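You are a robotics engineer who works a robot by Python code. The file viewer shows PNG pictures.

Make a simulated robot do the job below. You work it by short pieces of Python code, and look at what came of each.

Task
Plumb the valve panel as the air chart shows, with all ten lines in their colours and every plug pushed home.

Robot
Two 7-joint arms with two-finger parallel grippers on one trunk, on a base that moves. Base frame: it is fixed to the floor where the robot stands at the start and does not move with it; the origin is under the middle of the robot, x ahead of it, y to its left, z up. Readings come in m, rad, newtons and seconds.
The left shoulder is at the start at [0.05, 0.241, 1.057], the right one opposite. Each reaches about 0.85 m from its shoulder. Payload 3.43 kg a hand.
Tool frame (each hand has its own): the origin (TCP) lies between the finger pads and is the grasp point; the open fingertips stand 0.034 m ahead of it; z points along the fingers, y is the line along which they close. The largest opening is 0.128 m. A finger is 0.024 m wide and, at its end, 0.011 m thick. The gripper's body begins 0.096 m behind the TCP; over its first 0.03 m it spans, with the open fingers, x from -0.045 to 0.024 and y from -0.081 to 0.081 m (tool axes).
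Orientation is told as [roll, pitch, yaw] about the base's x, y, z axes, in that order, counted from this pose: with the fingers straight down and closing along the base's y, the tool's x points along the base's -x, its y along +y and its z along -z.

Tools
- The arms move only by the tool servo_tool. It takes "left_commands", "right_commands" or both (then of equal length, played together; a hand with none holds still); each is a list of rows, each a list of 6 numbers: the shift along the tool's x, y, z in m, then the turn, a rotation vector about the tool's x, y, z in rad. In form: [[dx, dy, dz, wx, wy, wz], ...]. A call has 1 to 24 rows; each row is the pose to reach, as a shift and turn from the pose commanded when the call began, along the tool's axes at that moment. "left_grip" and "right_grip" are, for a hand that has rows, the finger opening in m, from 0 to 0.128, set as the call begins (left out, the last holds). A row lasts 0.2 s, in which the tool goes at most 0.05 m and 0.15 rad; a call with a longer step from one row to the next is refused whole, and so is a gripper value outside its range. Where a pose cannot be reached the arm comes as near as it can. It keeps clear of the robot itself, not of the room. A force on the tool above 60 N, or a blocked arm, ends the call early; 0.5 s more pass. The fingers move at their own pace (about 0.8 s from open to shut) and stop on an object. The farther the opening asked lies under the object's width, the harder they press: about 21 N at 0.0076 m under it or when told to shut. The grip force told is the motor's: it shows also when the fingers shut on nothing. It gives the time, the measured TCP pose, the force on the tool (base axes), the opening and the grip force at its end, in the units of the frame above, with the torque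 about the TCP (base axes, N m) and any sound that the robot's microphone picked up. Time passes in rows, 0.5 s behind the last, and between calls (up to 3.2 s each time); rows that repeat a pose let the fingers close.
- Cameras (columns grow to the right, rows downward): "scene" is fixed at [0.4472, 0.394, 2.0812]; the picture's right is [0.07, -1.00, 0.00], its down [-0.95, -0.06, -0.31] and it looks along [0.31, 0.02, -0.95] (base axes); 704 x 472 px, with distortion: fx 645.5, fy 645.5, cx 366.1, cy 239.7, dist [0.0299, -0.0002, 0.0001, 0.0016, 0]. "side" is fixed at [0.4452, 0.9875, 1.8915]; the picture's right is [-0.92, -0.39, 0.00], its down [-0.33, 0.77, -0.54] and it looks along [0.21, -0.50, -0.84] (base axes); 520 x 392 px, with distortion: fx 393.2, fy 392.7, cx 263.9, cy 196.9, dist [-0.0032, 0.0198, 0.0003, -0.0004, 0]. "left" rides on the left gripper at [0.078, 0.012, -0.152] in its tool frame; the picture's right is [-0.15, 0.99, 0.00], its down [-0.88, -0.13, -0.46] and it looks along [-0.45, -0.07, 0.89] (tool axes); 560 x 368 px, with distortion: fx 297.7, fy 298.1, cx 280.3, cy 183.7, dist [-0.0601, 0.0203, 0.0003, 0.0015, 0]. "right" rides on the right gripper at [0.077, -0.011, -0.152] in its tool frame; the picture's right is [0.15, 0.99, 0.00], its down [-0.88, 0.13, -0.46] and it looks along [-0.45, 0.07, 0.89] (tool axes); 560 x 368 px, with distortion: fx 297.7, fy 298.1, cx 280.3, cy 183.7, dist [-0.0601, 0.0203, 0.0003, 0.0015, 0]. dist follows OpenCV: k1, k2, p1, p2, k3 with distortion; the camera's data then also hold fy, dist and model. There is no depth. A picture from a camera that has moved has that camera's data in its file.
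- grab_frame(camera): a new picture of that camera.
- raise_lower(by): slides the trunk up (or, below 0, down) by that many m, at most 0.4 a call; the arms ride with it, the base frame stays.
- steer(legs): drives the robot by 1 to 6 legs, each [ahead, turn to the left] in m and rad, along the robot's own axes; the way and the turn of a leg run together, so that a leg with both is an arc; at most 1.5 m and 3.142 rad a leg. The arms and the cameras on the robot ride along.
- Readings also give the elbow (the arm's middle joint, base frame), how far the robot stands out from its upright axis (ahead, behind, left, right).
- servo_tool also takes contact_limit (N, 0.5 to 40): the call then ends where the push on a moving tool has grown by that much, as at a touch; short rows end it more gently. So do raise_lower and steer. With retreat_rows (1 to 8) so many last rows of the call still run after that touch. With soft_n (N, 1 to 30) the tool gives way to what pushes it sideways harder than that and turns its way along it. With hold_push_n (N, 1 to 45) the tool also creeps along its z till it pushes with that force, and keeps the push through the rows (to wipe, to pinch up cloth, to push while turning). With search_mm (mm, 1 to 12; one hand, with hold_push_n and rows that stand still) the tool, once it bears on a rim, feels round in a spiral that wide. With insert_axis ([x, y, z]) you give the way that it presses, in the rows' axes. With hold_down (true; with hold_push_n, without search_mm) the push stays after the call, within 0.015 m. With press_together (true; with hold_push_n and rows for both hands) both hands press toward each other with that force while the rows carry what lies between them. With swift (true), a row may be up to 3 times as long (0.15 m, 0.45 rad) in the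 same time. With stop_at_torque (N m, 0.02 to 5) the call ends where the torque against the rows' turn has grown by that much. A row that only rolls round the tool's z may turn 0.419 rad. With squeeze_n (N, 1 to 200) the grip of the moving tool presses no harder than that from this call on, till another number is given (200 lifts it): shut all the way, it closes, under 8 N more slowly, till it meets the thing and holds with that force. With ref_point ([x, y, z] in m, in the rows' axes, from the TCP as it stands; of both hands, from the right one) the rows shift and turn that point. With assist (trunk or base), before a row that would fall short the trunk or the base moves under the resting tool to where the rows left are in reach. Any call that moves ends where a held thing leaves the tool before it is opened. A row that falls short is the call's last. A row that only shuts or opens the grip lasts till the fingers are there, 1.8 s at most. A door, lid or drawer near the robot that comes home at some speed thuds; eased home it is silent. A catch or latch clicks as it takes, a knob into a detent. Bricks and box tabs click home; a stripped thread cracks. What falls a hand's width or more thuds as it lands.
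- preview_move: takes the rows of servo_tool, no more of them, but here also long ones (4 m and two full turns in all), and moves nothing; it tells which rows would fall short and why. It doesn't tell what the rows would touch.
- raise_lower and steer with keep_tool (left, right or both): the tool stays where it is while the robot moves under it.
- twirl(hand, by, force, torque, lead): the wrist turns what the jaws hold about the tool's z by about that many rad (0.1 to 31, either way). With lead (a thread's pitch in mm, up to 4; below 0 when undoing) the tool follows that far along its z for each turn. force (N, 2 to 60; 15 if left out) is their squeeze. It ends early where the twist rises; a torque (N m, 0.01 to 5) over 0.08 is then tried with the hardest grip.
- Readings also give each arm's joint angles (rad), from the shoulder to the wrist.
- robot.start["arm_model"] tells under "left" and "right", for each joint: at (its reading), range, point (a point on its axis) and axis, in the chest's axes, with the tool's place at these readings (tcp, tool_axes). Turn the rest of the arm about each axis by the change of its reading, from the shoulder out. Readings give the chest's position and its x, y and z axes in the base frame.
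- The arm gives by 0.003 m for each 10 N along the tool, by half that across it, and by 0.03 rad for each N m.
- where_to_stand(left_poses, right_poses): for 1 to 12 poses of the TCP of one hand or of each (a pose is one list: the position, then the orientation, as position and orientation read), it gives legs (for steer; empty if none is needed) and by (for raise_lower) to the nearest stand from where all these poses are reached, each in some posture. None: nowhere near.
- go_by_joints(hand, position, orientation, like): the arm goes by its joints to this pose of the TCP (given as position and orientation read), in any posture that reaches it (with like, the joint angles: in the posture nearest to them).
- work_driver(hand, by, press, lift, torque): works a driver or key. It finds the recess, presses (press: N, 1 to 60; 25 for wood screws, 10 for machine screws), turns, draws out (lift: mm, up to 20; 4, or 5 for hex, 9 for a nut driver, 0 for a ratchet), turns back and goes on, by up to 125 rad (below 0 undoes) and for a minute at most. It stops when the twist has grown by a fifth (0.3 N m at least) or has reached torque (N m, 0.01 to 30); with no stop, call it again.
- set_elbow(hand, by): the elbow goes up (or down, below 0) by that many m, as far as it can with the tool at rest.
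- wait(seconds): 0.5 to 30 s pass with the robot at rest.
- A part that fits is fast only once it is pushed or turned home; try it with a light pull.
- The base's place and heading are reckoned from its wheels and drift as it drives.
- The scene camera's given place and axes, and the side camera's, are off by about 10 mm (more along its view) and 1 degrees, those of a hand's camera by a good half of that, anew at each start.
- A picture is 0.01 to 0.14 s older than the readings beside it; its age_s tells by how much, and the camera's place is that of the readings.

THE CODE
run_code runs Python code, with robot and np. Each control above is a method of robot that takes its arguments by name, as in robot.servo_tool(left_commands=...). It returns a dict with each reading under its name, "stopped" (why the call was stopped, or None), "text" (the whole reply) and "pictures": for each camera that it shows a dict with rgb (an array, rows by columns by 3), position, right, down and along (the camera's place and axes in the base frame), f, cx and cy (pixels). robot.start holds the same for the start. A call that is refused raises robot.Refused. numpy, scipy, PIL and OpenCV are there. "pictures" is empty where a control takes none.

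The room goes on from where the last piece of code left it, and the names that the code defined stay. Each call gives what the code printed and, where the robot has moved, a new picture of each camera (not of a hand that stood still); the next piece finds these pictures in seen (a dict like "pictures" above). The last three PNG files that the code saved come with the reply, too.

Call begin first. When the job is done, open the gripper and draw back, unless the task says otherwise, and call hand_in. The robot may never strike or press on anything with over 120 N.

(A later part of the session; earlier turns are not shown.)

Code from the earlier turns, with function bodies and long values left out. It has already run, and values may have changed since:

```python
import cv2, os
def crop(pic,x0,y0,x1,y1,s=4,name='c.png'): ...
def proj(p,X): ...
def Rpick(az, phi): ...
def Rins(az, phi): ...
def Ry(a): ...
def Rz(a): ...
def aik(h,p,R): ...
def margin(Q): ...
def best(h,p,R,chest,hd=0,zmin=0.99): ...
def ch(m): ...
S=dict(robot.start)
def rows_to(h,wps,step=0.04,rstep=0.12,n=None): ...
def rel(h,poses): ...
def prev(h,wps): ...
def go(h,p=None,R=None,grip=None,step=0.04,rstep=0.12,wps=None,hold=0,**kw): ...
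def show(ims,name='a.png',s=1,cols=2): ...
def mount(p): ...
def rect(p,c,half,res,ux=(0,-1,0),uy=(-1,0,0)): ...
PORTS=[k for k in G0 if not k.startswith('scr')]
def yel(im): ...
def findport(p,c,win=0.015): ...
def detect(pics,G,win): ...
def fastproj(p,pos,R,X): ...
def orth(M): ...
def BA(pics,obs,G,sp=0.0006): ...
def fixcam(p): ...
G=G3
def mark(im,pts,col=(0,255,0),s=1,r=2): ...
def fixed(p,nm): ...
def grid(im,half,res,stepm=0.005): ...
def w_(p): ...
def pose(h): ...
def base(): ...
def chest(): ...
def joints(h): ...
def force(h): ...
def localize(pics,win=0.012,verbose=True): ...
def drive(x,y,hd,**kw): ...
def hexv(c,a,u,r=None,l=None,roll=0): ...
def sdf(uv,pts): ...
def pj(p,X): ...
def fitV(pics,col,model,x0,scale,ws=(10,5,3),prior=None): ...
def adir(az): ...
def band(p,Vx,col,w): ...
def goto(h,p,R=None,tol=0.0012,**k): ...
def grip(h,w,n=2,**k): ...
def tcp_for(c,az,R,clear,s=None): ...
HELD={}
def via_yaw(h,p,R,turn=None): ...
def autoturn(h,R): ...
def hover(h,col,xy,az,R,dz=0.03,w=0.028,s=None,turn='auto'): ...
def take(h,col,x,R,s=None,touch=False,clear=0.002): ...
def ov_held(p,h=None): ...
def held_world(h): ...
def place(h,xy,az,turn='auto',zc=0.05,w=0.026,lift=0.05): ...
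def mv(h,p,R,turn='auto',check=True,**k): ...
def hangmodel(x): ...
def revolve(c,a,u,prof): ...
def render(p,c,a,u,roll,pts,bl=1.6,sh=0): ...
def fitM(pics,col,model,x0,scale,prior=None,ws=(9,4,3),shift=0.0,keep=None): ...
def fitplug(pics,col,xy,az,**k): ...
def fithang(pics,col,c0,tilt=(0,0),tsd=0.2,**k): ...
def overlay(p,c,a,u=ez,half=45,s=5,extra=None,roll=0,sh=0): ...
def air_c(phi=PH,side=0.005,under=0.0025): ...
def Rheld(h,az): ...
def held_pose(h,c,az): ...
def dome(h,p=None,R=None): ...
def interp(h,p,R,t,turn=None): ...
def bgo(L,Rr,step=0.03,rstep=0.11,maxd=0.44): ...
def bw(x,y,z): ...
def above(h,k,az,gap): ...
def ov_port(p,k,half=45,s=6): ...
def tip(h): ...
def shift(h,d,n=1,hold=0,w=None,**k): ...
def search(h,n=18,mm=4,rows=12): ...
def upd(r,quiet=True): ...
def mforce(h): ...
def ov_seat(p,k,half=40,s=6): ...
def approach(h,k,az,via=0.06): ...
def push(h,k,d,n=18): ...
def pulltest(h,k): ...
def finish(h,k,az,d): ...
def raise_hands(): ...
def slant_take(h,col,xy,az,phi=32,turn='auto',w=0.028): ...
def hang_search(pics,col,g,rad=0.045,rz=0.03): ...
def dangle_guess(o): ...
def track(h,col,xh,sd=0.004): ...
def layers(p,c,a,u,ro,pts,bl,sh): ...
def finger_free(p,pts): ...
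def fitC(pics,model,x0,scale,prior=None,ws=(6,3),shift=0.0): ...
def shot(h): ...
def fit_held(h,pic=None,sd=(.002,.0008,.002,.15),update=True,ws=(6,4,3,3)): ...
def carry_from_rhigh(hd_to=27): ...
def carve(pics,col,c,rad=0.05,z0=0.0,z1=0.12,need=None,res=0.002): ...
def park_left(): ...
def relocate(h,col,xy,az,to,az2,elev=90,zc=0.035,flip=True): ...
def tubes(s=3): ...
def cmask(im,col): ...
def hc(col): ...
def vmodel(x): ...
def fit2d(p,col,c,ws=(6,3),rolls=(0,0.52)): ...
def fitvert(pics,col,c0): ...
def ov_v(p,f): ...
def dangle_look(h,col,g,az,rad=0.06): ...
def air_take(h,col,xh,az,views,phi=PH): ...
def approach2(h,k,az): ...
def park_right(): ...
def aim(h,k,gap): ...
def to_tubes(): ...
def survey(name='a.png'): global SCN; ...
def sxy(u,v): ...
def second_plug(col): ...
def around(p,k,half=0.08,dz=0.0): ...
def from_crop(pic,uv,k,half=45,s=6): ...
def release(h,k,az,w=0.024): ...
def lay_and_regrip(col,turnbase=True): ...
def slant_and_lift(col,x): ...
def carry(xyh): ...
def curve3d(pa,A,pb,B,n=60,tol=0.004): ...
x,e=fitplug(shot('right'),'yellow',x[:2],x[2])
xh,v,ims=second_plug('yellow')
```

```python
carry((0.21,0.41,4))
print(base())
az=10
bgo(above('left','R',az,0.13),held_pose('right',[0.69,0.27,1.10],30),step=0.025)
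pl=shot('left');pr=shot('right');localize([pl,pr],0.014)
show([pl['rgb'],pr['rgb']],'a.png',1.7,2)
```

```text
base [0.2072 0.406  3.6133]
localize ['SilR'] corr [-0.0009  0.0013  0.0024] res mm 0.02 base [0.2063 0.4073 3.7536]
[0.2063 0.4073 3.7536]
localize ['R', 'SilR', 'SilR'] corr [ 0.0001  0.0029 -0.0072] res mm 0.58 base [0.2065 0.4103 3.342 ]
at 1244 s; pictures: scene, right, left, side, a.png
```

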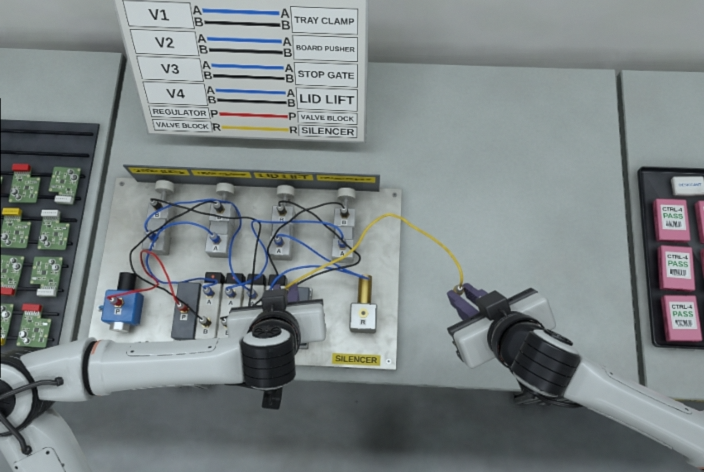

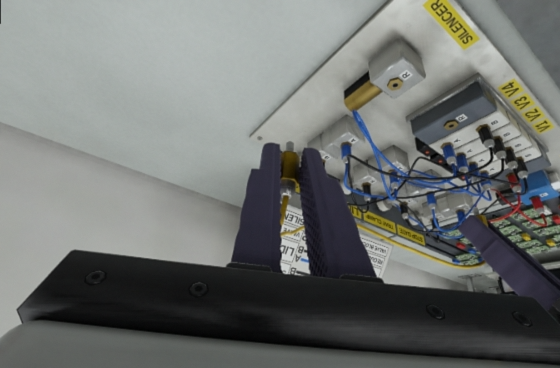

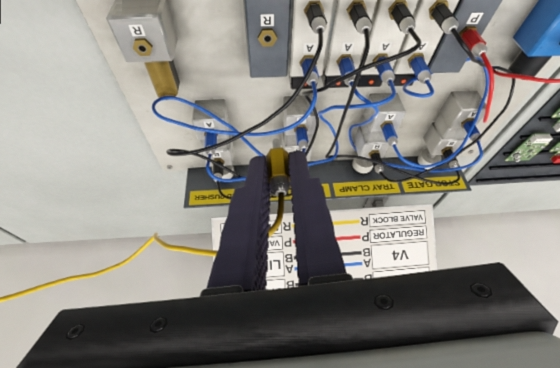

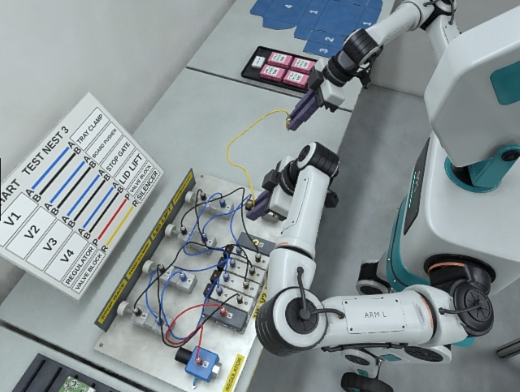

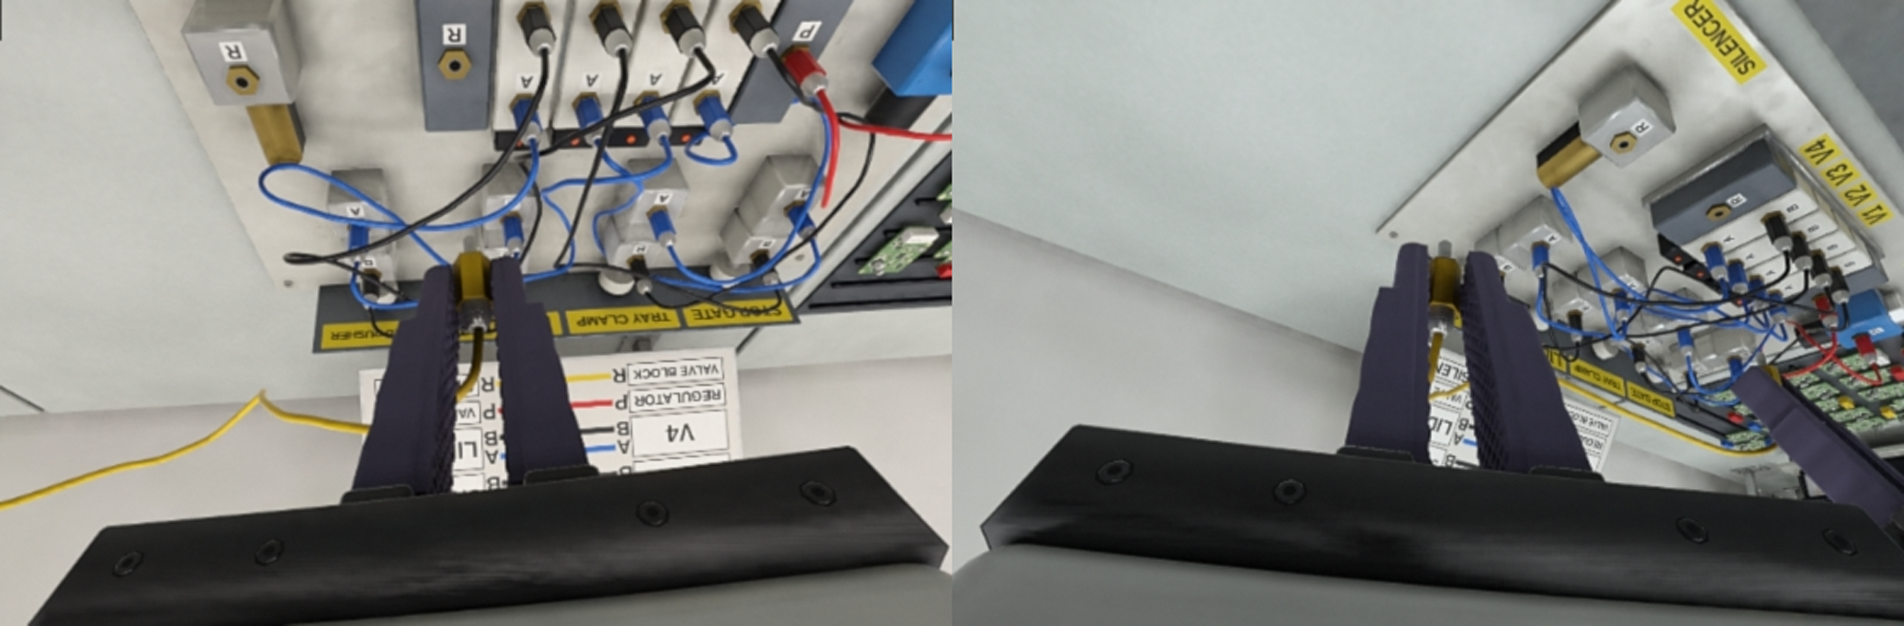

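```python
az=15
p,R=above('left','R',az,0.03);b=np.array([-0.04,-0.02,0])
w=[(p+b+[0,0,0.10],R),(p+b,R),(p,R)]
t=prev('left',w+[(p-[0,0,0.045],R),(p-[0,0,0.045]-0.05*R[:,2],R)]);print(t)
if 'every row' in t:
    go('left',wps=w,step=0.015)
    d,pic,f=approach2('left','R',az)
    show([ov_port(pic,'R'),pic['rgb']],'a.png',1,2); print(force('left'))
```

```text
every row is in reach
aim R score 0.91 n 2 dev [-0.   0.2] move mm [ 1.7  0.2 -5.4]
aim R score 0.89 n 2 dev [0.2 0.9] move mm [ 0.4  0.3 -5.7]
[ 0.3901  0.8049 -0.4   ]
at 1249 s; pictures: scene, left, side, a.png
```

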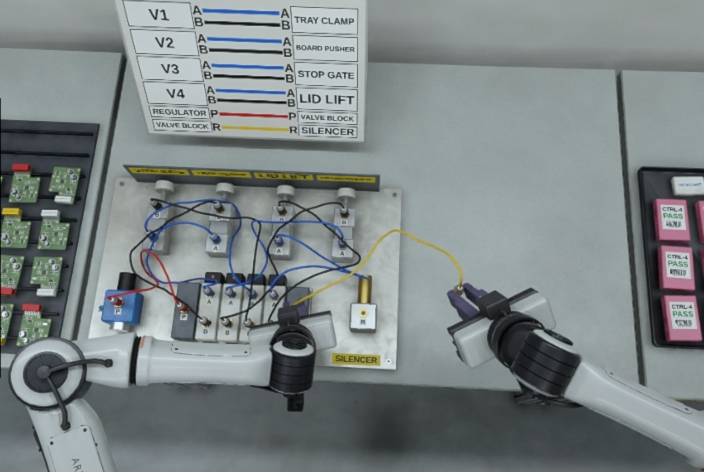

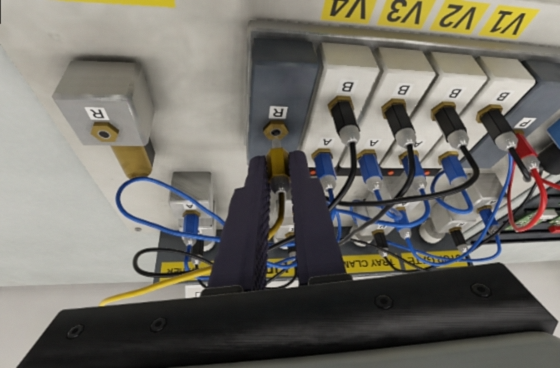

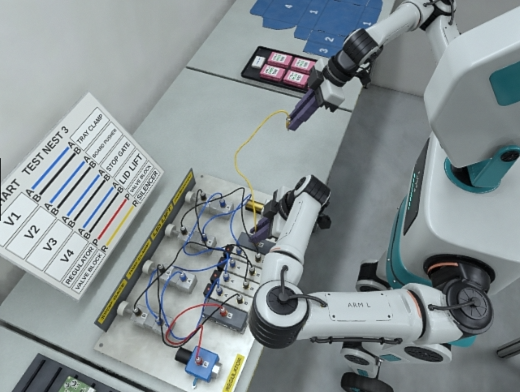

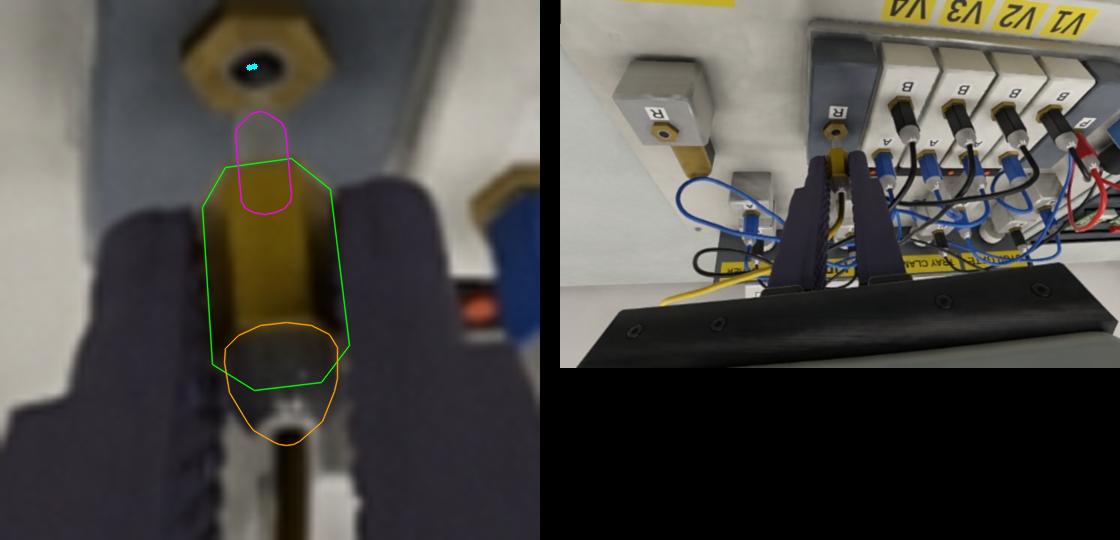

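```python
ims=finish('left','R',az,d)
show(ims,'a.png',1,3)
```

```text
STOP: stopped in row 12 (left hand): it sank and bears again, or is held from two sides; the commanded pose is now t
NOTE: the left tool went since the first touch: [-0.001, -0.0003, -0.0083]
NOTE: heard: snap
depth [  1.2  -0.8 -13.3] F [-1.6134  1.0802  2.4   ] snap True
pull -7.6 rise mm -0.1
R DONE
at 1259 s; pictures: scene, left, side, a.png
```

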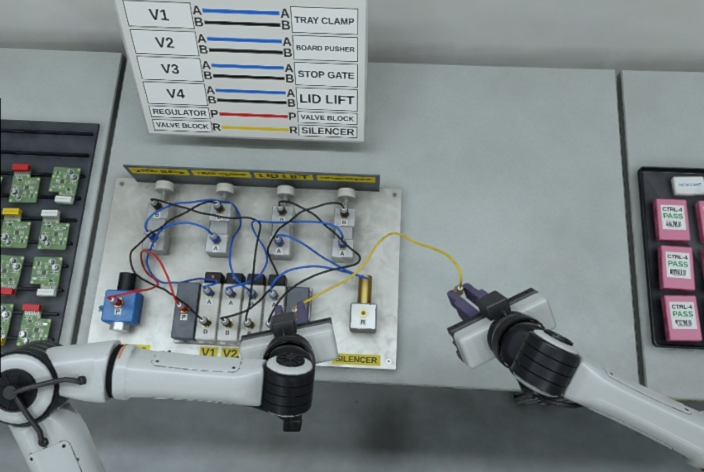

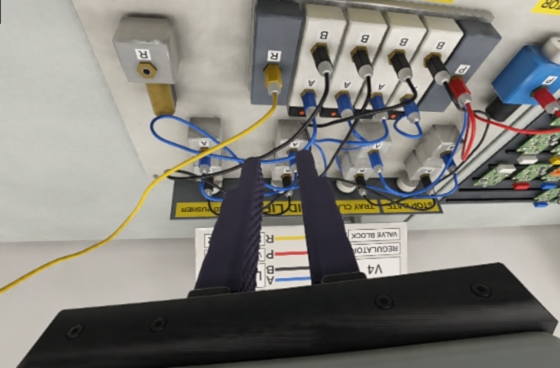

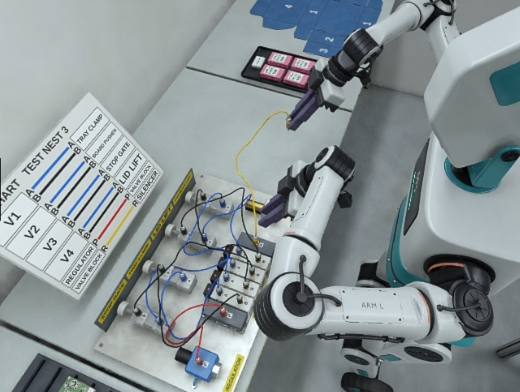

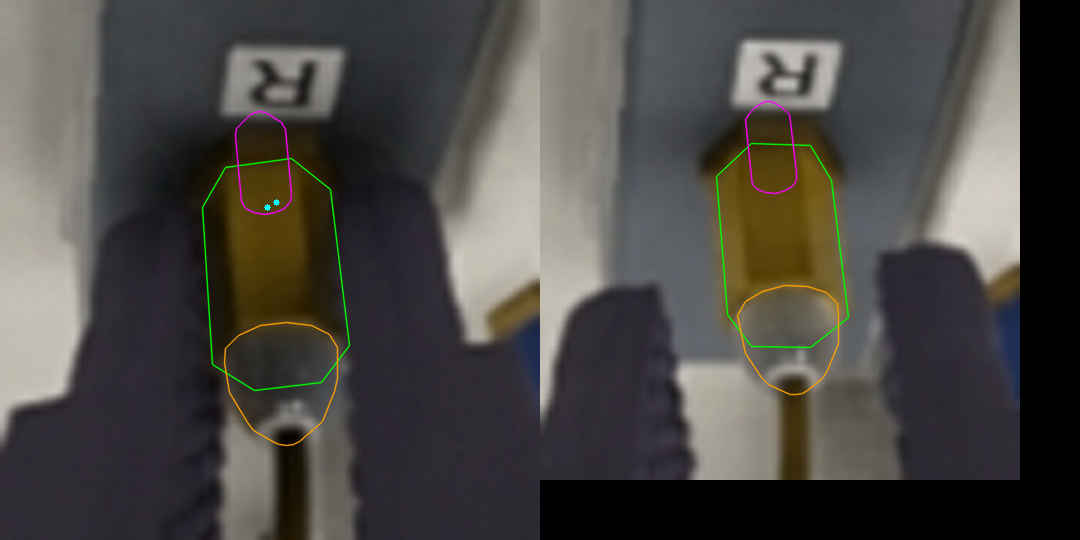

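```python
p=pose('left')[0];go('left',[p[0],p[1]+0.02,p[2]+0.06],step=0.02)
mv('left',[0.60,0.80,1.18],Rins(10,20),step=0.03)
az=10
p,R=above('right','SilR',az,0.10)
t=prev('right',[(p,R),(p-[0,0,0.115],R),(p-[0,0,0.115]-0.05*R[:,2],R),(p-[0,0,0.035]-0.05*R[:,2],R)]);print(t)
if 'every row' in t:
    mv('right',p,R,step=0.02)
    go('right',*above('right','SilR',az,0.04),step=0.015)
    d,pic,f=approach2('right','SilR',az)
    show([ov_port(pic,'SilR'),pic['rgb']],'a.png',1,2); print(force('right'))
```

```text
every row is in reach
aim SilR score 0.89 n 1 dev [-0.8  1.4] move mm [-0.1  2.1 -4.1]
aim SilR score 0.89 n 1 dev [-0.4 -0.1] move mm [-0.8  0.4 -4.5]
[-0.3024  0.1963  0.3   ]
at 1268 s; pictures: scene, right, left, side, a.png
```

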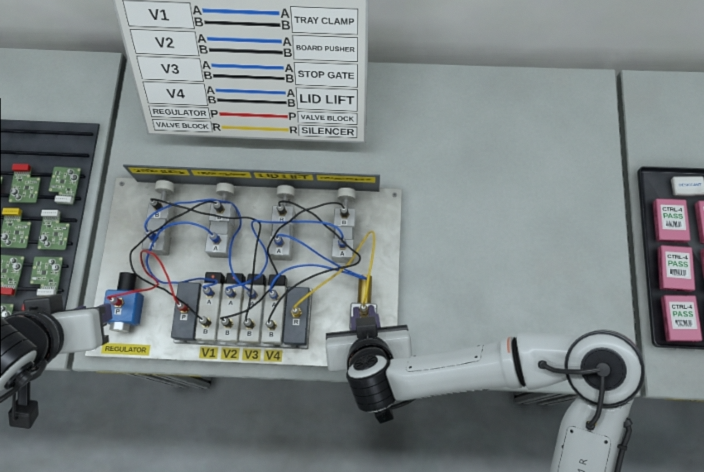

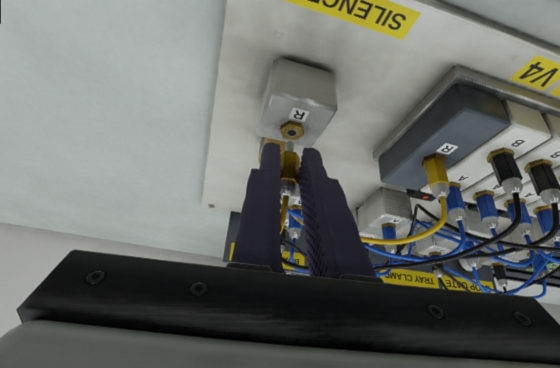

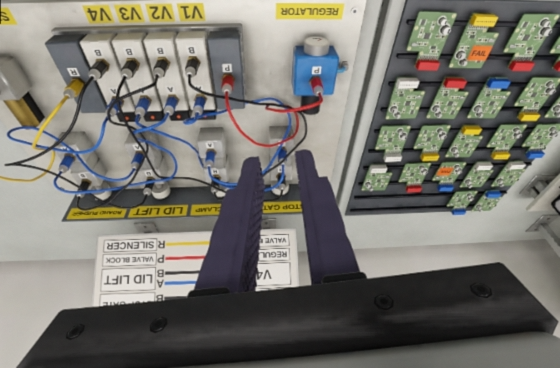

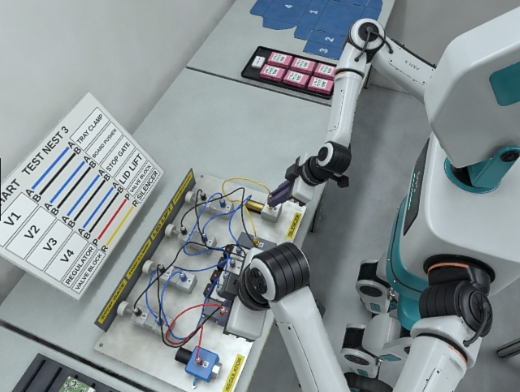

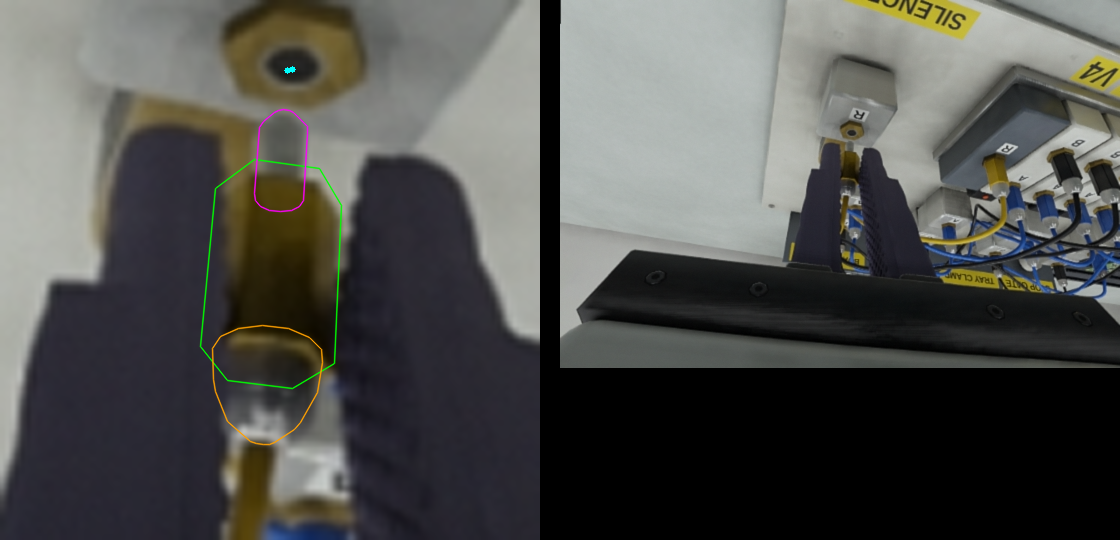

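```python
ims=finish('right','SilR',az,d)
show(ims,'a.png',1,3)
```

```text
STOP: stopped in row 12 (right hand): it sank and bears again, or is held from two sides; the commanded pose is now 
NOTE: the right tool went since the first touch: [-0.0014, 0.0001, -0.0073]
NOTE: heard: snap
depth [  0.9   1.2 -13.3] F [-0.6913 -0.7086  1.6   ] snap True
pull -4.0 rise mm -0.0
SilR DONE
at 1278 s; pictures: scene, right, side, a.png
```

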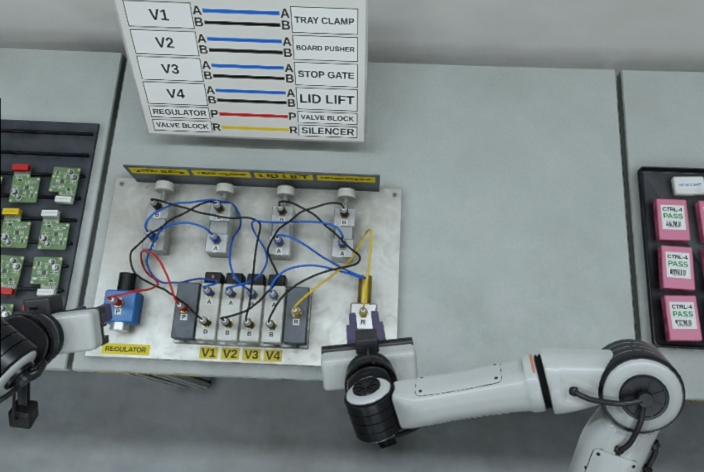

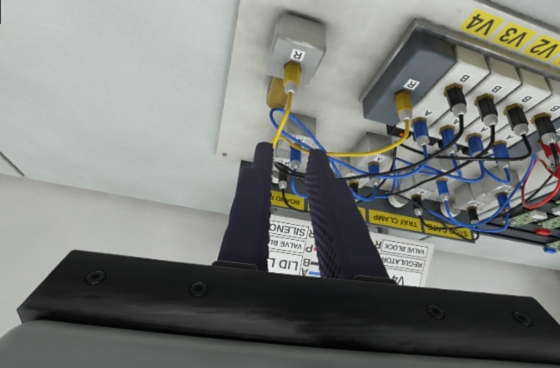

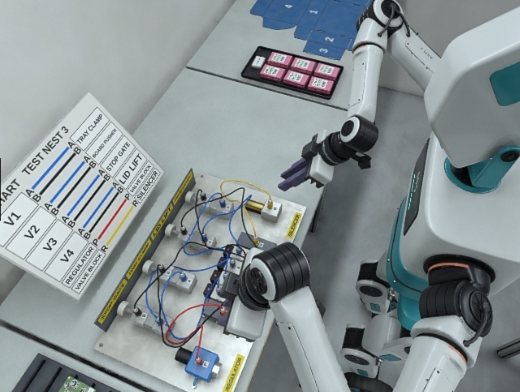

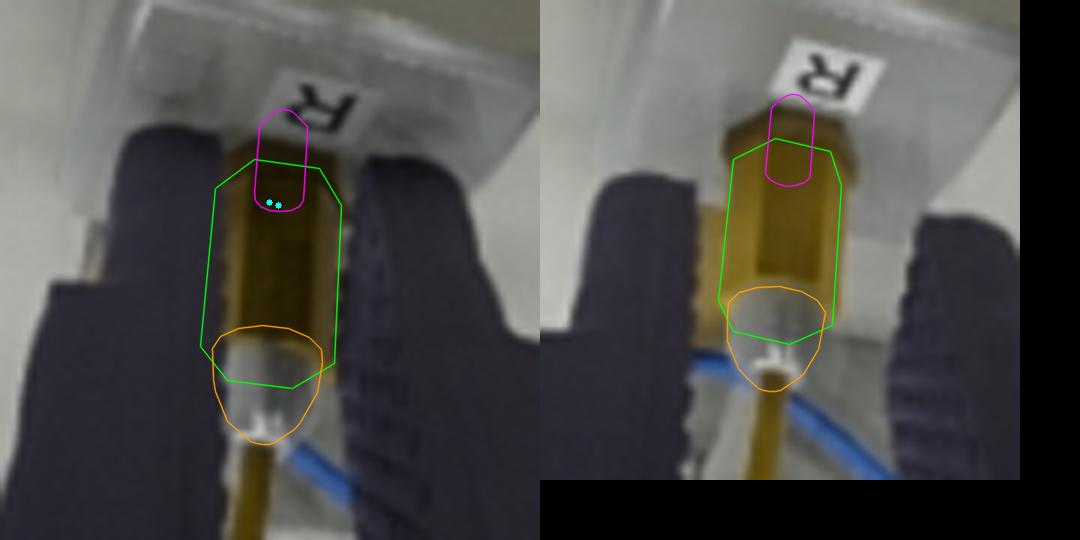

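```python
p=pose('right')[0];go('right',[p[0],p[1]-0.03,p[2]+0.06],step=0.02)
mv('right',[0.66,0.15,1.17],Rins(10,15),step=0.03,grip=0.08)
grip('left',0.11,2)
PV=[]
for p,a in (([0.62,0.78,1.13],5),([0.62,0.58,1.13],10),([0.76,0.55,1.14],10),([0.76,0.74,1.14],5)):
    mv('left',p,Rins(a,25),step=0.03,hold=2);PV.append(shot('left'))
show([np.rot90(p['rgb'],2) for p in PV],'a.png',1.7,2)
ims=[]
for k in PORTS:
    bst=None
    for p in PV:
        uv=np.array(proj(p,G[k]+[0,0,0.012])).ravel()
        if 25<uv[0]<535 and 25<uv[1]<235 and not(uv[1]>135 and (110<uv[0]<205 or 345<uv[0]<440)):
            d=np.linalg.norm(p['position']-G[k])
            if bst is None or d<bst[0]: bst=(d,p,uv)
    if bst is None: print('no view',k);continue
    u,v=bst[2].round().astype(int);im=np.rot90(bst[1]['rgb'][v-25:v+25,u-25:u+25],2)
    im=cv2.resize(np.ascontiguousarray(im),None,fx=6,fy=6,interpolation=cv2.INTER_CUBIC);cv2.putText(im,k,(5,25),0,0.9,(0,255,0),2);ims.append(im)
show(ims,'b.png',1,5)
```

```text
at 1289 s; pictures: scene, right, left, side, a.png, b.png
```

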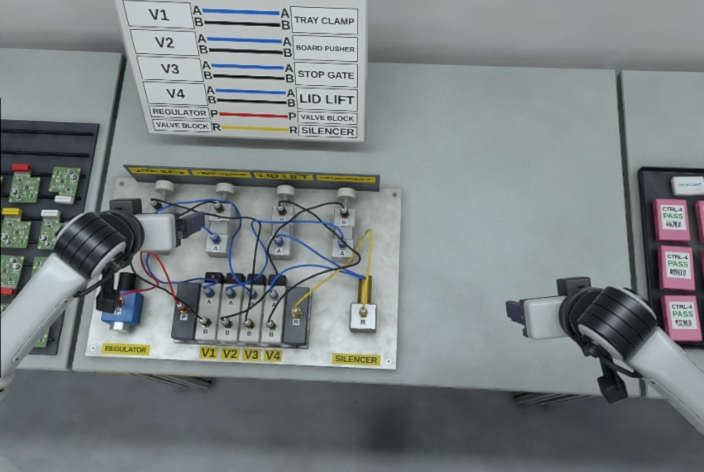

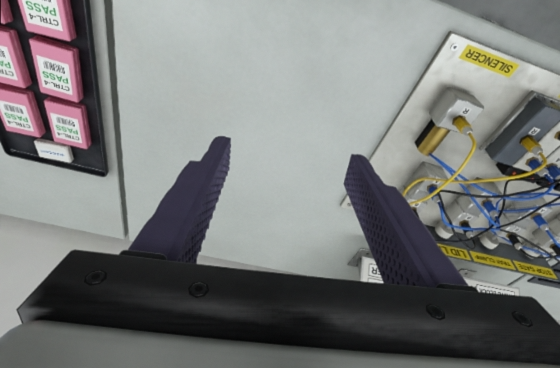

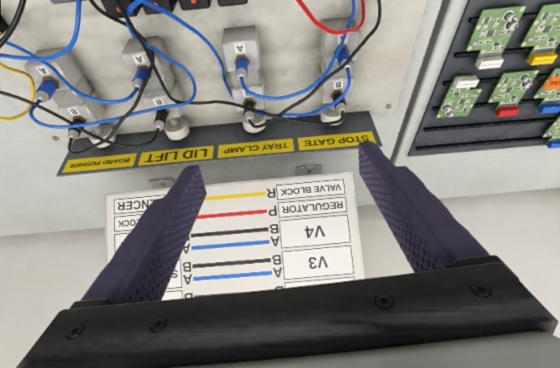

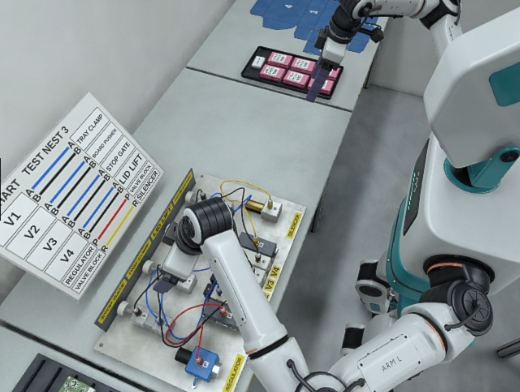

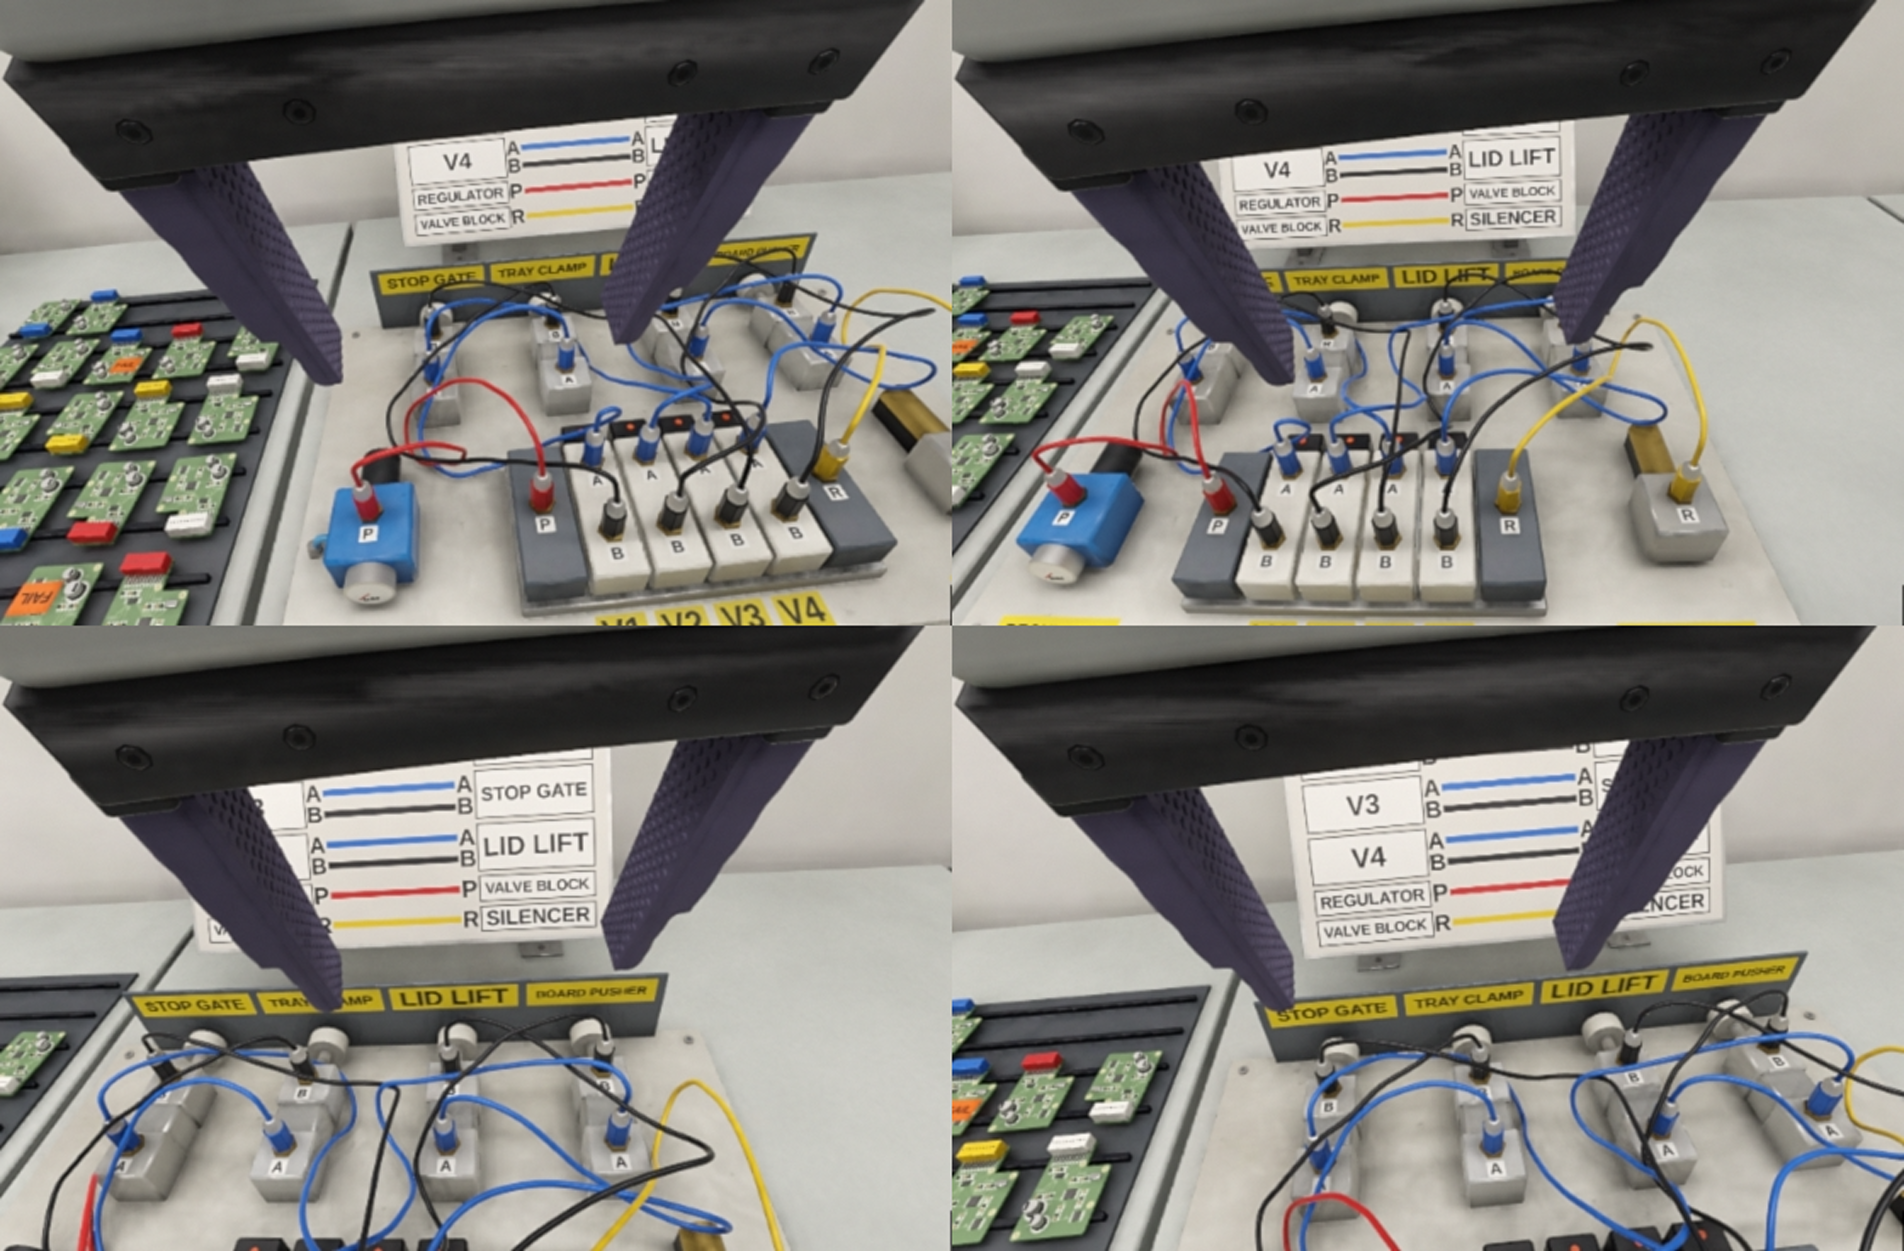

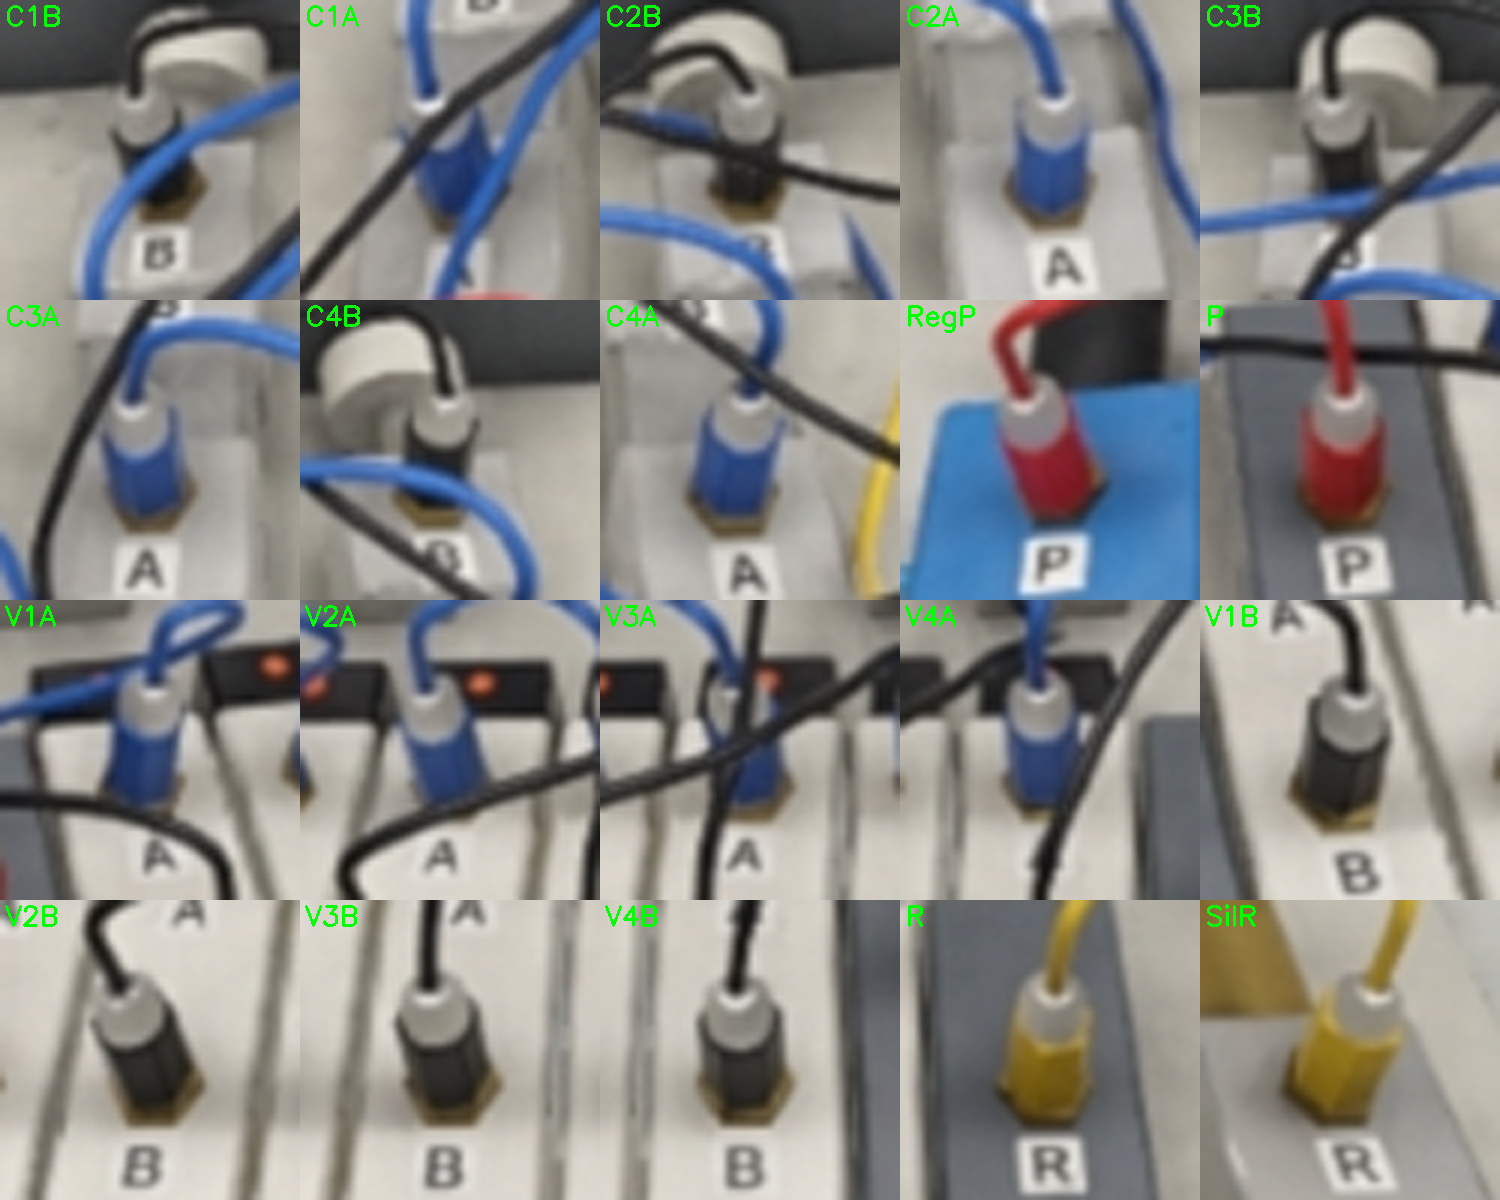

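```python
bgo((bw(0.42,0.36,1.22),Rins(5,15)),(bw(0.44,-0.34,1.22),Rins(0,15)),step=0.03)
r=upd(robot.steer(legs=[[-0.18,0]]));print(r['stopped'],base(),pose('left')[0],pose('right')[0],S['left_gripper_width'],S['right_gripper_width'])
a=robot.start['pictures']['scene']['rgb'];b=robot.grab_frame(camera='scene')['pictures']['scene']['rgb']
a2=robot.start['pictures']['side']['rgb'];b2=robot.grab_frame(camera='side')['pictures']['side']['rgb']
show([a,b],'a.png',1.4,2);show([a2,b2],'b.png',1.6,2)
crop(b,80,0,420,380,4,'c.png')
```

```text
None [0.0232 0.403  3.4566] [0.4177 0.7803 1.2213] [0.4783 0.0834 1.2221] 0.1095 0.0804
at 1293 s; pictures: scene, right, left, side, a.png, b.png, c.png
```

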